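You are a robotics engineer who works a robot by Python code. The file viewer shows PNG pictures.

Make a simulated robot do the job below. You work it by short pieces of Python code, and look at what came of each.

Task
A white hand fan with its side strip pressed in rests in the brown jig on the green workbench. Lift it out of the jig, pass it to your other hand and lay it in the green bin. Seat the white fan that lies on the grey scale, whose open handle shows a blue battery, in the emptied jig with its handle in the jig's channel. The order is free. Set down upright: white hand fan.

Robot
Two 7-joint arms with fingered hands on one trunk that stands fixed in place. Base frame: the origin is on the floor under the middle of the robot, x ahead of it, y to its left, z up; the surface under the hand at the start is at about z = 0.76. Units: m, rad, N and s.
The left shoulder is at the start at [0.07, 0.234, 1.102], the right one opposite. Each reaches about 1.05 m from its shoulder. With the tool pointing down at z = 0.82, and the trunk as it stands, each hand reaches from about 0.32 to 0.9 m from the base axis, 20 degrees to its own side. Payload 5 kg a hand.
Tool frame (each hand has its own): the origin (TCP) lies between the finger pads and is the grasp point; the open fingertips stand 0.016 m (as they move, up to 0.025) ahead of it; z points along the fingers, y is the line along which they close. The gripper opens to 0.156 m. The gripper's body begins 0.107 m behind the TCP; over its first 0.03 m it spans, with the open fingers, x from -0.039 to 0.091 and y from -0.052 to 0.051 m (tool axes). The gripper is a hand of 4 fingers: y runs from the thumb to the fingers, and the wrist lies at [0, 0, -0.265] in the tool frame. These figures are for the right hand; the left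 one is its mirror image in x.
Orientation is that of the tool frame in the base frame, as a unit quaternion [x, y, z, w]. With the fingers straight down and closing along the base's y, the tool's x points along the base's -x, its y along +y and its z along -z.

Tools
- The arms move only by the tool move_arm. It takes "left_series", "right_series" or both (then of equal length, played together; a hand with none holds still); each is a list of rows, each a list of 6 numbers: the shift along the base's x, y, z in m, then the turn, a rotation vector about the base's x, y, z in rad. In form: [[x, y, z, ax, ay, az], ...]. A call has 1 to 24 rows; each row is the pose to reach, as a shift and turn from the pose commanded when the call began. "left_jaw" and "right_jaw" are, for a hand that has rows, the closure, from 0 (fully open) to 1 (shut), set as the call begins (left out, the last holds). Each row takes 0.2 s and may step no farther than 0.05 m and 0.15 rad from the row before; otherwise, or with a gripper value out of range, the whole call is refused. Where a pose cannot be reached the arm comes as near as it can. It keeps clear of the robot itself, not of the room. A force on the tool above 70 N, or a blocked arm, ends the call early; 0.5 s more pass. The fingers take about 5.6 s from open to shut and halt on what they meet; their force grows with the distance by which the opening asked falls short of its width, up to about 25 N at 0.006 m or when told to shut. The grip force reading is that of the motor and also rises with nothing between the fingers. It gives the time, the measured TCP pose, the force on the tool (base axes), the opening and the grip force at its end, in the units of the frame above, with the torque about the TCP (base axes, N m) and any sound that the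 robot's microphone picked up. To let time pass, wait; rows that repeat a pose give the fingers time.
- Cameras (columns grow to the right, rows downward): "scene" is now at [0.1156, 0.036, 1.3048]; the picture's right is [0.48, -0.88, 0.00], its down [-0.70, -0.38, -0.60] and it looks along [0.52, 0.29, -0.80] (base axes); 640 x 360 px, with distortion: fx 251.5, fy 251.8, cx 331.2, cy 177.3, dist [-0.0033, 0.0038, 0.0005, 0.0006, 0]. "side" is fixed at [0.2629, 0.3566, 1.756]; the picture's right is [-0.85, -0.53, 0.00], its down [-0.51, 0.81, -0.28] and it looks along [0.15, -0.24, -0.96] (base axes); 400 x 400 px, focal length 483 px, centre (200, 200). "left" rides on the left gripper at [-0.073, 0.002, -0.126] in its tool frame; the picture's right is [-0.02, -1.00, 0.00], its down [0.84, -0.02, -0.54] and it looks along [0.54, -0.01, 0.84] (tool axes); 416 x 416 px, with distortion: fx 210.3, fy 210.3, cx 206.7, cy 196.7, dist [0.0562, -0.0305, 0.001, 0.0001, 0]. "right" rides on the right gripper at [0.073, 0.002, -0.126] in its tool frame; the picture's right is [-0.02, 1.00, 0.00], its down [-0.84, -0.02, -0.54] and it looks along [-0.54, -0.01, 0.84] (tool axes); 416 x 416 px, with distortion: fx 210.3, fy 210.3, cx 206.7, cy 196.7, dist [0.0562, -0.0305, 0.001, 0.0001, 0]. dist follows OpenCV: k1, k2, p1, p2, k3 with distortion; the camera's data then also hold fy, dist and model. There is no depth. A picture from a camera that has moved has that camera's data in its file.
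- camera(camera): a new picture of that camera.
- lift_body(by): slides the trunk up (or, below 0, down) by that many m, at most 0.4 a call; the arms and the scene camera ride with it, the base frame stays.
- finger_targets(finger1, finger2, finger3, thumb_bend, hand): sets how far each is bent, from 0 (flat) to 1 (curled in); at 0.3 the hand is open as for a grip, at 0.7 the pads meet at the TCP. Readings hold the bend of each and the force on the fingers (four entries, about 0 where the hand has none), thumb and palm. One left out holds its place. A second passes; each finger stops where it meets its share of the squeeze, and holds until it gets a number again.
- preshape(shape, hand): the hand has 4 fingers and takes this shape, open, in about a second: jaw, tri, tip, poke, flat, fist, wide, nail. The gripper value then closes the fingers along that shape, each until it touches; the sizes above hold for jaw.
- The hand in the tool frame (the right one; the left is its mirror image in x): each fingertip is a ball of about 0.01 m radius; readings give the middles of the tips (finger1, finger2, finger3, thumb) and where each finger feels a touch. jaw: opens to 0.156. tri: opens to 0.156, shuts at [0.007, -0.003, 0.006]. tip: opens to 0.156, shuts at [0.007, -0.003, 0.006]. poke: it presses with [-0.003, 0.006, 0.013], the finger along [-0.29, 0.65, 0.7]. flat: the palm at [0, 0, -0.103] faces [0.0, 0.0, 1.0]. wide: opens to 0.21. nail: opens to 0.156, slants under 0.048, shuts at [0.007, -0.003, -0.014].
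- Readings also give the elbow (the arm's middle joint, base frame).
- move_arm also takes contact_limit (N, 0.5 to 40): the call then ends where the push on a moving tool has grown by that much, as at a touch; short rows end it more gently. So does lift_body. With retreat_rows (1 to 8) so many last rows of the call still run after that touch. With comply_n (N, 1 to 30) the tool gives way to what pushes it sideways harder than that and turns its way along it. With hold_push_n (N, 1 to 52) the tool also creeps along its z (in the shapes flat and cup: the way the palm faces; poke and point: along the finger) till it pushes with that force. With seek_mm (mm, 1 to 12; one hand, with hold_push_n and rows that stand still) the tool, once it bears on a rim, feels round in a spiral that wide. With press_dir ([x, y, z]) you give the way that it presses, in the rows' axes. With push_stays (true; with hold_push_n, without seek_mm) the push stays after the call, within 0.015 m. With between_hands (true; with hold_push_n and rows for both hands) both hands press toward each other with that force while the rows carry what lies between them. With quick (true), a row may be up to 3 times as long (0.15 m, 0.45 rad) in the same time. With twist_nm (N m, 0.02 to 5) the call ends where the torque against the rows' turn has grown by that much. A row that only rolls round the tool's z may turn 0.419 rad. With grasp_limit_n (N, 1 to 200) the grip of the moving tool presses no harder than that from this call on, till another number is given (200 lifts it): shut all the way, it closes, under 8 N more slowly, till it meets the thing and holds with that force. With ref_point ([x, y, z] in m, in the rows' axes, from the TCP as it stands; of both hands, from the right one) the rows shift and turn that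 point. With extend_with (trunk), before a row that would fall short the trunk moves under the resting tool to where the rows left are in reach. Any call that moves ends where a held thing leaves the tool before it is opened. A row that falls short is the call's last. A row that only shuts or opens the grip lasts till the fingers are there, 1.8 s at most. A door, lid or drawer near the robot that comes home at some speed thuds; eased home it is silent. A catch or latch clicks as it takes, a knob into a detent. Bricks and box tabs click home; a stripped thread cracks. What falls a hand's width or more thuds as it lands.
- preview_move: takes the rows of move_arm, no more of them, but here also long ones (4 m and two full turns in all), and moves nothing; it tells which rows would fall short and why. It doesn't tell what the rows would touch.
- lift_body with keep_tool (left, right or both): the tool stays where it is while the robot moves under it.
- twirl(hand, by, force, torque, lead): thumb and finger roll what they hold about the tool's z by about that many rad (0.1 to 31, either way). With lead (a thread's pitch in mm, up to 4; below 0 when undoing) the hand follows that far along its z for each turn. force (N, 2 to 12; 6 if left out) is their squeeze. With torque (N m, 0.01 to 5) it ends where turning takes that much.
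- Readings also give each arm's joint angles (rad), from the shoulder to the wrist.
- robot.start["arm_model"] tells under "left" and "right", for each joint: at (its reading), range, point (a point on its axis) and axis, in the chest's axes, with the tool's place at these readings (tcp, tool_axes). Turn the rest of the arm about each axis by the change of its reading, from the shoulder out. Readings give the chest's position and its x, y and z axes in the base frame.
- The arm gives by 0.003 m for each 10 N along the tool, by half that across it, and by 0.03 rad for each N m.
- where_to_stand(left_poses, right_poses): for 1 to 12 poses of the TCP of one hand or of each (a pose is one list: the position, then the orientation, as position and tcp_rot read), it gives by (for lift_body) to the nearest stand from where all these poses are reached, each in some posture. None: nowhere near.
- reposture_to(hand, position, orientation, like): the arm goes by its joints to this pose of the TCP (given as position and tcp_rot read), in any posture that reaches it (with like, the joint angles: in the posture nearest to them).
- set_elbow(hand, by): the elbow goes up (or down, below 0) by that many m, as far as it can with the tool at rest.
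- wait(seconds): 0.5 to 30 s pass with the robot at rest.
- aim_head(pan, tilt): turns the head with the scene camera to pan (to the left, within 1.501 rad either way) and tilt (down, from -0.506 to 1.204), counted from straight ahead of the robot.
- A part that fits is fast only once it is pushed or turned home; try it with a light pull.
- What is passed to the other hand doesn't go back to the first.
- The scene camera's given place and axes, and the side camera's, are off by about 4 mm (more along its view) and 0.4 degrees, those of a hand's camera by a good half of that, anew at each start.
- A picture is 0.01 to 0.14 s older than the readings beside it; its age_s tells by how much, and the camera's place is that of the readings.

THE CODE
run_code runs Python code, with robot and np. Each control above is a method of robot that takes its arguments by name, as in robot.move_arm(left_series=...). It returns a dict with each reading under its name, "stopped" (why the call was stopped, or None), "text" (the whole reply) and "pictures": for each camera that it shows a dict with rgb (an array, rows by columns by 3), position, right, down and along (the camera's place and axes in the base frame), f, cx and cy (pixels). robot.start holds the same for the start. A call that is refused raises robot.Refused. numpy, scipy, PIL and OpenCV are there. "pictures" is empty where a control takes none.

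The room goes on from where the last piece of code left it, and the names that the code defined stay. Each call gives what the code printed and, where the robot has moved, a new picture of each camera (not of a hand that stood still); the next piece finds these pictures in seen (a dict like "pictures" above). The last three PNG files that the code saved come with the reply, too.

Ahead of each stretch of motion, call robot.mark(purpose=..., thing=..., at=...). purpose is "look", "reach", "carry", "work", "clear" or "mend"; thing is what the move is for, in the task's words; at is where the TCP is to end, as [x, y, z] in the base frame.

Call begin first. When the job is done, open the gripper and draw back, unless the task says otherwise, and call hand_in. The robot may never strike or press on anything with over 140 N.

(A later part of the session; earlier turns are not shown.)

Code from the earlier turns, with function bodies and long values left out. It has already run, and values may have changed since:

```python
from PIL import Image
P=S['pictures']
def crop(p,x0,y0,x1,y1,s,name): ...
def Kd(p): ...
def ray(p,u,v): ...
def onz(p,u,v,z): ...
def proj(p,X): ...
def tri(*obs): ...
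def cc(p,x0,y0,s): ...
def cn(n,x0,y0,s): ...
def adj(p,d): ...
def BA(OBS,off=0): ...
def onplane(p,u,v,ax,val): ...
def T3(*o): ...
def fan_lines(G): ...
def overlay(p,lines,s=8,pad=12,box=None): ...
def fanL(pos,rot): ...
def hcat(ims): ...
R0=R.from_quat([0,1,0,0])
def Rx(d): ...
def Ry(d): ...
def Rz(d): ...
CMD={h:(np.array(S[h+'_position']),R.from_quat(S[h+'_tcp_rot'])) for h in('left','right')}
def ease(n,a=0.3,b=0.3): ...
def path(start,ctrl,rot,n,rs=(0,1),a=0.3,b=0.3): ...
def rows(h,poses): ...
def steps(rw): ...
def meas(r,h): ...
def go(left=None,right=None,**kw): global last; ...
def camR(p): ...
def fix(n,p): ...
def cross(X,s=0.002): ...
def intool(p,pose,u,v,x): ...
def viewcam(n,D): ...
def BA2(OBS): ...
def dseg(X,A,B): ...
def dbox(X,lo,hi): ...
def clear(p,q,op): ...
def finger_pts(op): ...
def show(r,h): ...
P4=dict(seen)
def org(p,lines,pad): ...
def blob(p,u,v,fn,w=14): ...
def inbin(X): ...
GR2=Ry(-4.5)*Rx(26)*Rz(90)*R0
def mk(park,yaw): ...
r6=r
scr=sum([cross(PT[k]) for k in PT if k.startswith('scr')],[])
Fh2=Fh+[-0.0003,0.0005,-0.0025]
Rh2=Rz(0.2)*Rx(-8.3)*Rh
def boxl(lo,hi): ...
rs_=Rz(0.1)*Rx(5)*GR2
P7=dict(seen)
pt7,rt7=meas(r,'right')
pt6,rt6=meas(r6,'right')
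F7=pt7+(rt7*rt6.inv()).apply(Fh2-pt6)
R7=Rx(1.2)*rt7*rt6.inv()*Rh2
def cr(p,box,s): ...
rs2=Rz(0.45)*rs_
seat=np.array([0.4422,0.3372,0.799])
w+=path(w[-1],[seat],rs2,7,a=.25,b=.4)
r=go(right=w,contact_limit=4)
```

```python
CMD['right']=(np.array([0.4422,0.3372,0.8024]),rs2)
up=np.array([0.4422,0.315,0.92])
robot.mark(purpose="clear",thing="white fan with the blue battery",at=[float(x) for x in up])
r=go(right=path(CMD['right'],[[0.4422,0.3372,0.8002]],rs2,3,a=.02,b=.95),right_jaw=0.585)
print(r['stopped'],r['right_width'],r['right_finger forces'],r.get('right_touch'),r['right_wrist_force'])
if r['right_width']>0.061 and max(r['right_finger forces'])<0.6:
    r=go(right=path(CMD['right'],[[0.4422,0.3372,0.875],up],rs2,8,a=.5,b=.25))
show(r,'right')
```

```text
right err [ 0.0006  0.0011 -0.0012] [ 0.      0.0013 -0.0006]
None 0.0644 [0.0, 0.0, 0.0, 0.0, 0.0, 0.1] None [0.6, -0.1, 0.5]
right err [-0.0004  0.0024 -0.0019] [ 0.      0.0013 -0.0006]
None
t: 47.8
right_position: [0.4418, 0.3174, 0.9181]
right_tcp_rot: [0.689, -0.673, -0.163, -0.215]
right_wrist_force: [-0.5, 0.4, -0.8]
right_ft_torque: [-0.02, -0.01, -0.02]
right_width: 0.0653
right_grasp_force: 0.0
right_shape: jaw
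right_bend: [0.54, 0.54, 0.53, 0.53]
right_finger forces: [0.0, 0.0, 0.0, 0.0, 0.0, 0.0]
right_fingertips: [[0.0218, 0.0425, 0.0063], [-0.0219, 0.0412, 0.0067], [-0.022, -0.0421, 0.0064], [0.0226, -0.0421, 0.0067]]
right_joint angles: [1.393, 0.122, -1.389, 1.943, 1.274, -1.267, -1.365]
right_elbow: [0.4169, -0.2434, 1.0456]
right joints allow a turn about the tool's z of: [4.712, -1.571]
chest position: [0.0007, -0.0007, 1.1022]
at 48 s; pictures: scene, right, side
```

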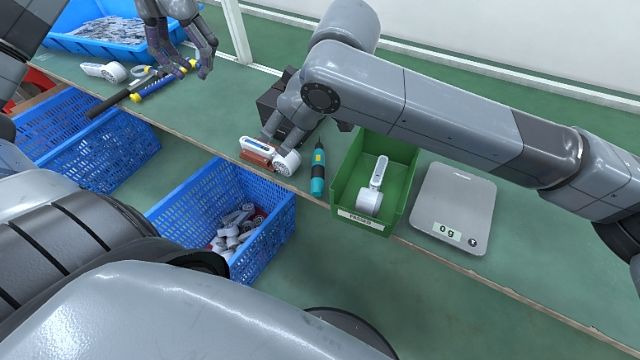

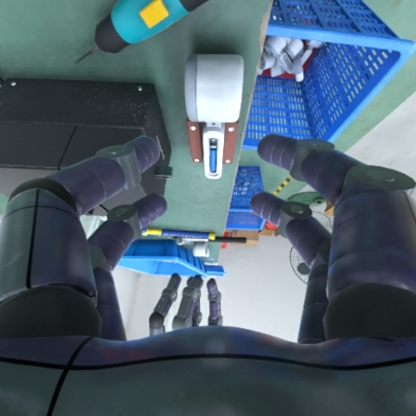

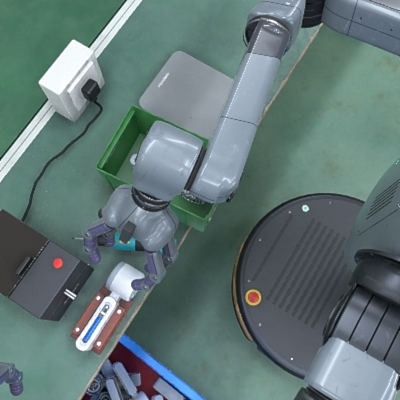

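```python
P8=dict(seen)
hcat([cr(p['scene'],(230,120,310,185),11) for p in(P,P8)]).save('a.png')
hcat([cr(p['side'],(65,255,150,360),8) for p in(P,P8)]).save('b.png')
F8=np.array([0.4435,0.341,0.791]);R8=Rz(0.3)
hcat([overlay(fix(n,P8[n]),fanL(F8,R8)+scr,s=s,pad=8) for n,s in(('scene',8),('side',7),('right',5))]).save('c.png')
```

```text
at 48 s; pictures: a.png, b.png, c.png
```

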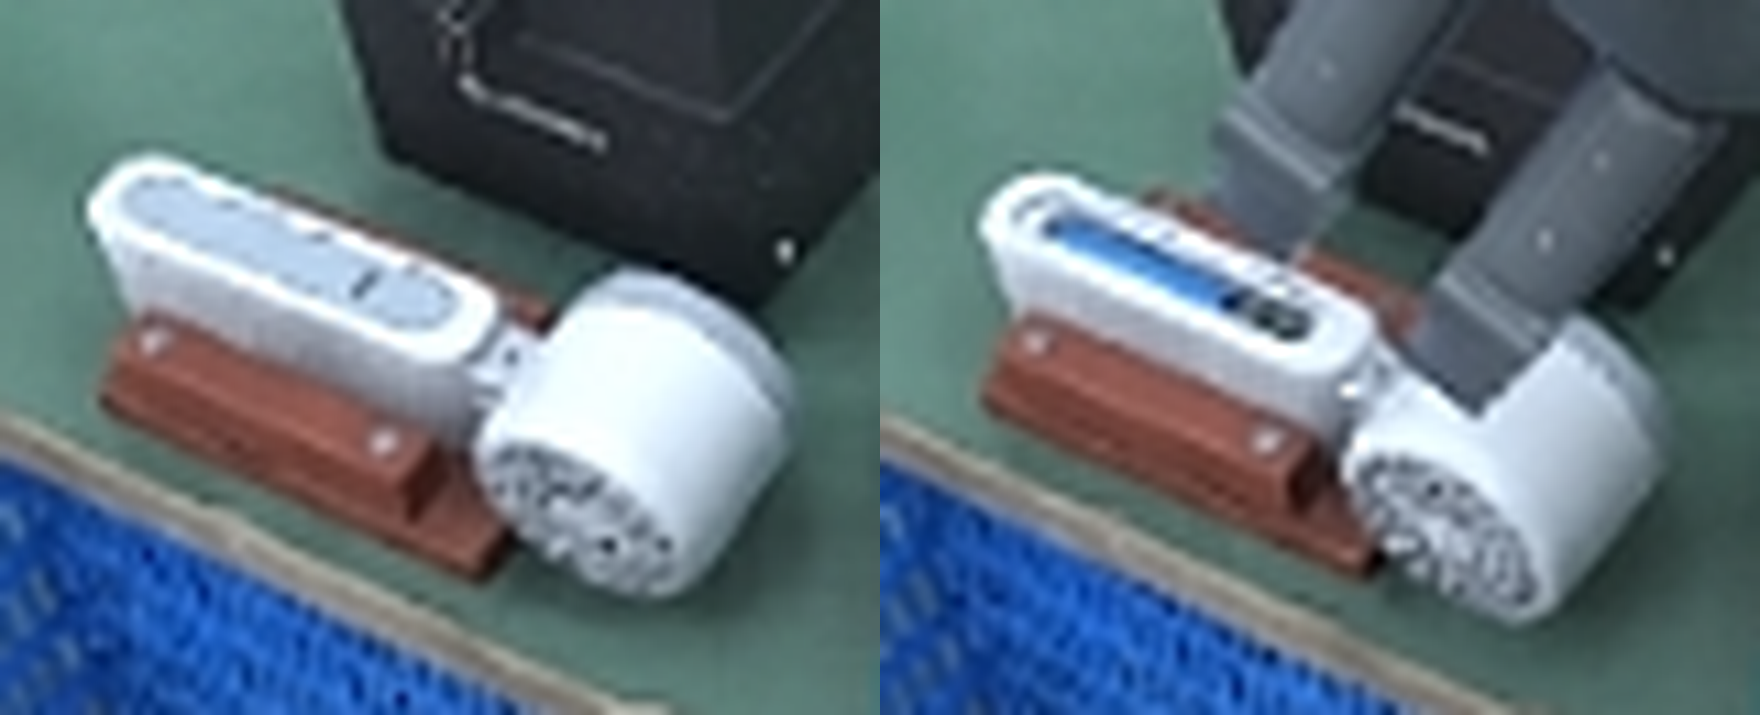

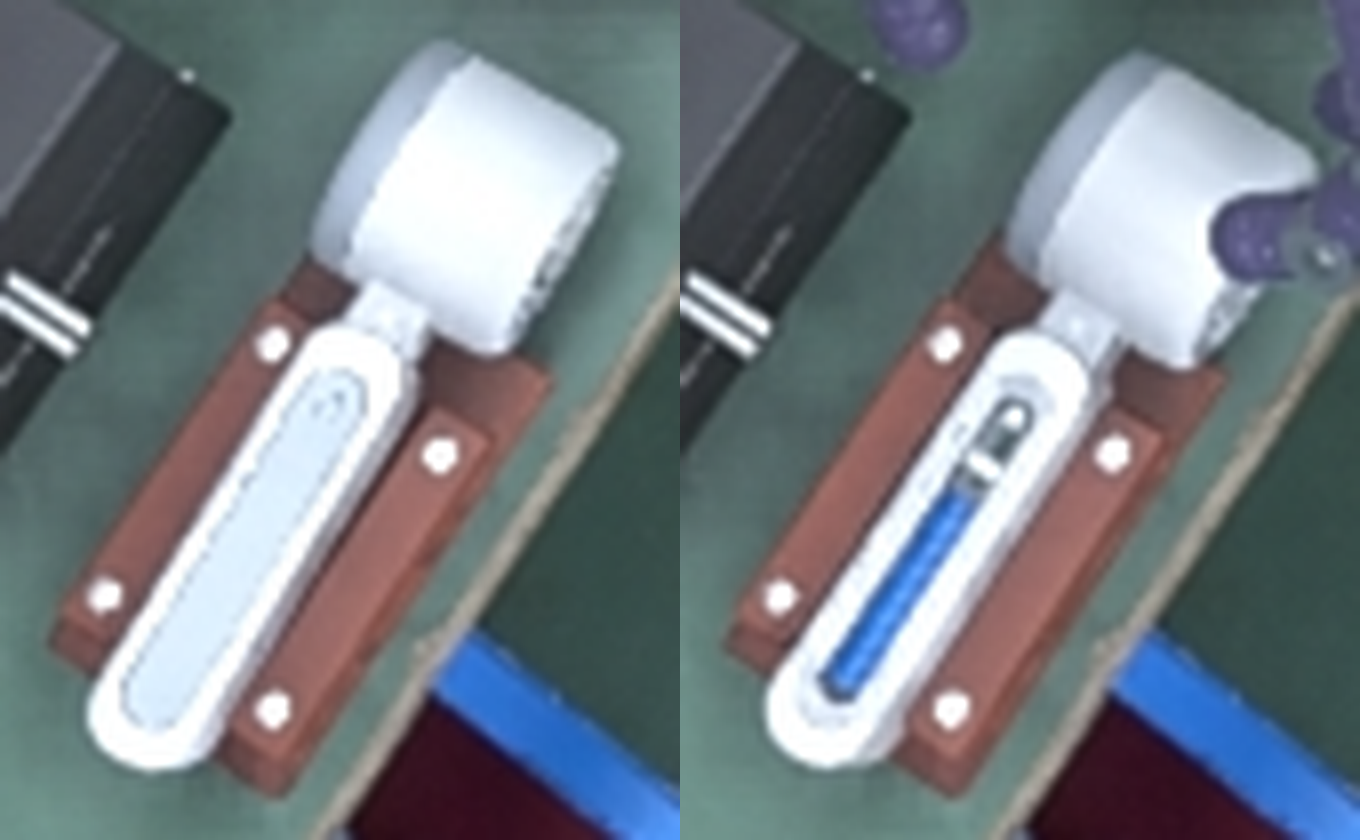

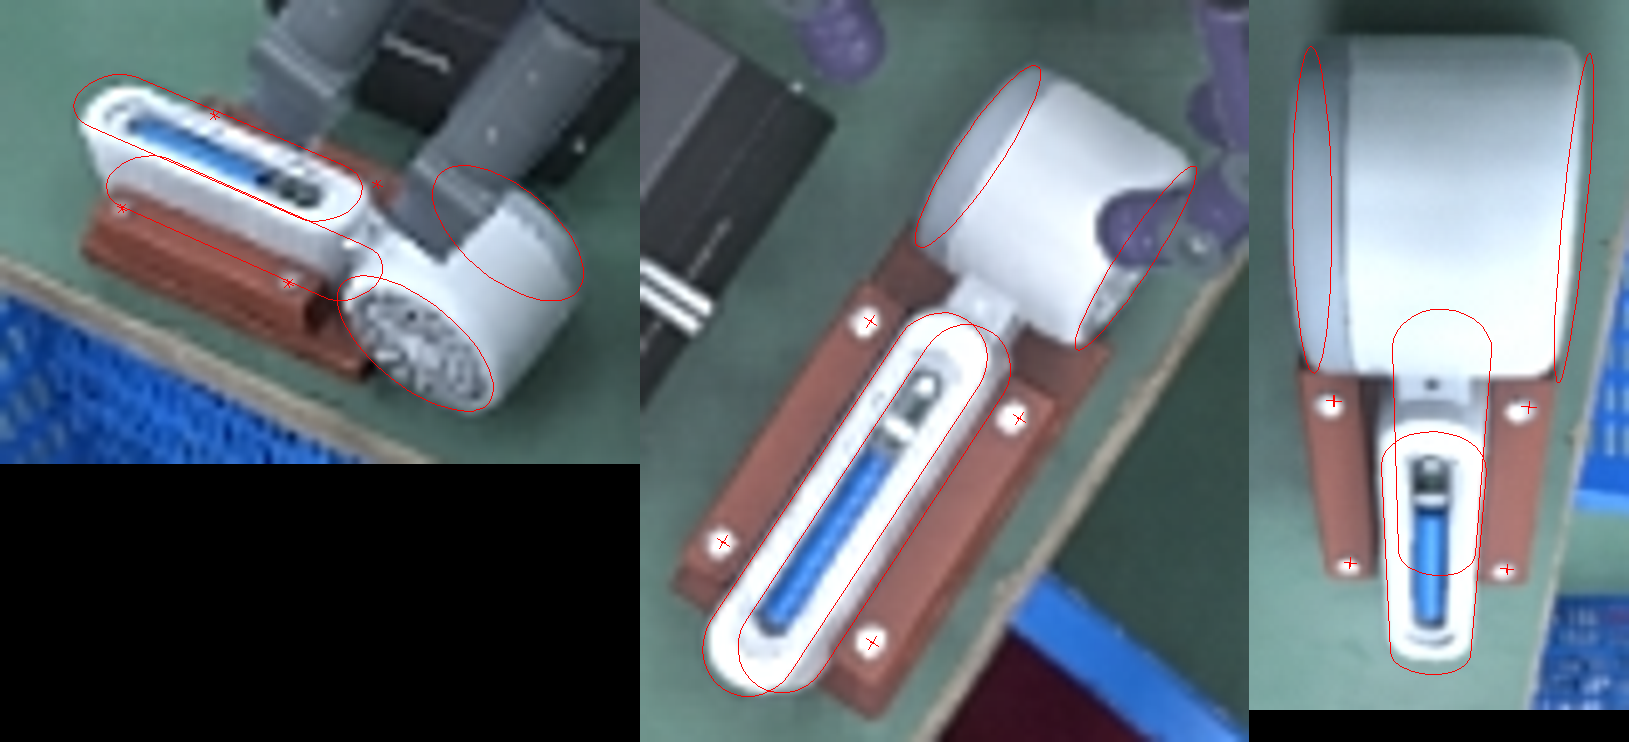

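```python
end=np.array([0.50,-0.10,1.01])
rp=path(CMD['right'],[[0.445,0.24,1.01],end],Rx(12)*Rz(60)*R0,20,a=.15,b=.45)
lp=[CMD['left']]*20
pv=robot.preview_move(right_series=rows('right',rp))['text'];print(pv,steps(rows('right',rp)))
if pv.startswith('every row'):
    robot.mark(purpose="clear",thing="white fan with the blue battery",at=[float(x) for x in end])
    r=go(right=rp,left=lp,right_jaw=0.0,left_jaw=0.0);show(r,'both')
```

```text
every row is in reach
right fingertips at the last pose, as now bent (base frame): [[0.453, -0.096, 1.003], [0.476, -0.059, 1.011], [0.548, -0.1, 1.002], [0.526, -0.137, 0.994]] (np.float64(0.031314480259257295), np.float64(0.04632669308580368))
left err [-0.0018 -0.0015  0.001 ] [ 0.0019 -0.0006  0.0018]
right err [ 0.0004 -0.0001 -0.0018] [0.0005 0.0008 0.0017]
None
t: 52.0
left_position: [0.4682, 0.5995, 0.971]
left_tcp_rot: [-0.224, 0.974, -0.005, -0.025]
left_wrist_force: [0.5, -0.3, -0.3]
left_ft_torque: [0.01, 0.0, 0.02]
left_width: 0.1551
left_grasp_force: 0.0
left_shape: jaw
left_bend: [0.3, 0.3, 0.3, 0.3]
left_finger forces: [0.1, 0.1, 0.1, 0.0, 0.0, 0.1]
left_fingertips: [[-0.0218, 0.0883, 0.0069], [0.0222, 0.0876, 0.0064], [0.0224, -0.0882, 0.0056], [-0.0217, -0.0884, 0.0065]]
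left_joint angles: [-0.321, 1.45, 0.724, 1.52, -1.702, 2.012, -1.257]
left_elbow: [0.0835, 0.5848, 1.0775]
right_position: [0.5004, -0.1001, 1.0082]
right_tcp_rot: [-0.498, 0.861, 0.091, 0.052]
right_wrist_force: [-0.6, 0.2, -0.9]
right_ft_torque: [-0.01, 0.0, 0.02]
right_width: 0.1555
right_grasp_force: 0.0
right_shape: jaw
right_bend: [0.3, 0.3, 0.3, 0.3]
right_finger forces: [0.1, 0.0, 0.0, 0.0, 0.0, 0.0]
right_fingertips: [[0.0222, 0.0875, 0.0065], [-0.0218, 0.0867, 0.0063], [-0.0215, -0.0882, 0.0075], [0.0221, -0.0868, 0.0068]]
right_joint angles: [1.445, 0.932, -1.002, 2.208, 1.857, -1.785, -1.3]
right_elbow: [0.299, -0.4976, 1.0907]
left joints allow a turn about the tool's z of: [1.745, -4.189]
right joints allow a turn about the tool's z of: [4.363, -1.745]
chest position: [0.0, -0.0, 1.1032]
at 52 s; pictures: scene, right, left, side
```

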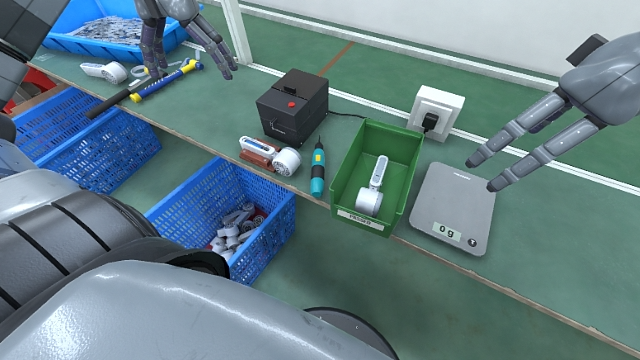

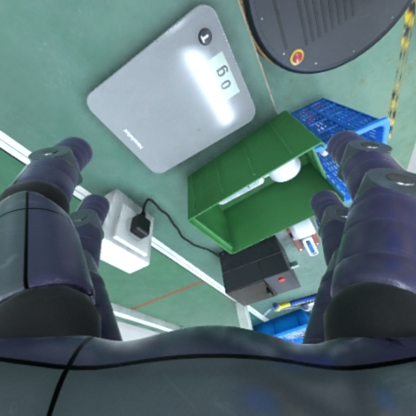

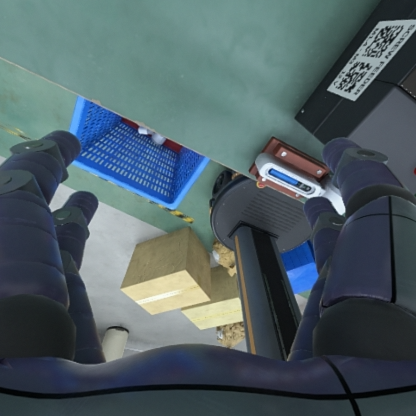

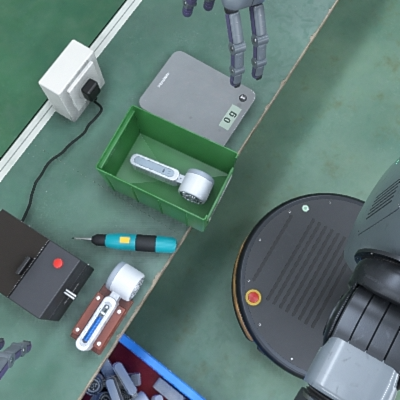

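Request:
hand_in()

```text
Handed in.
```

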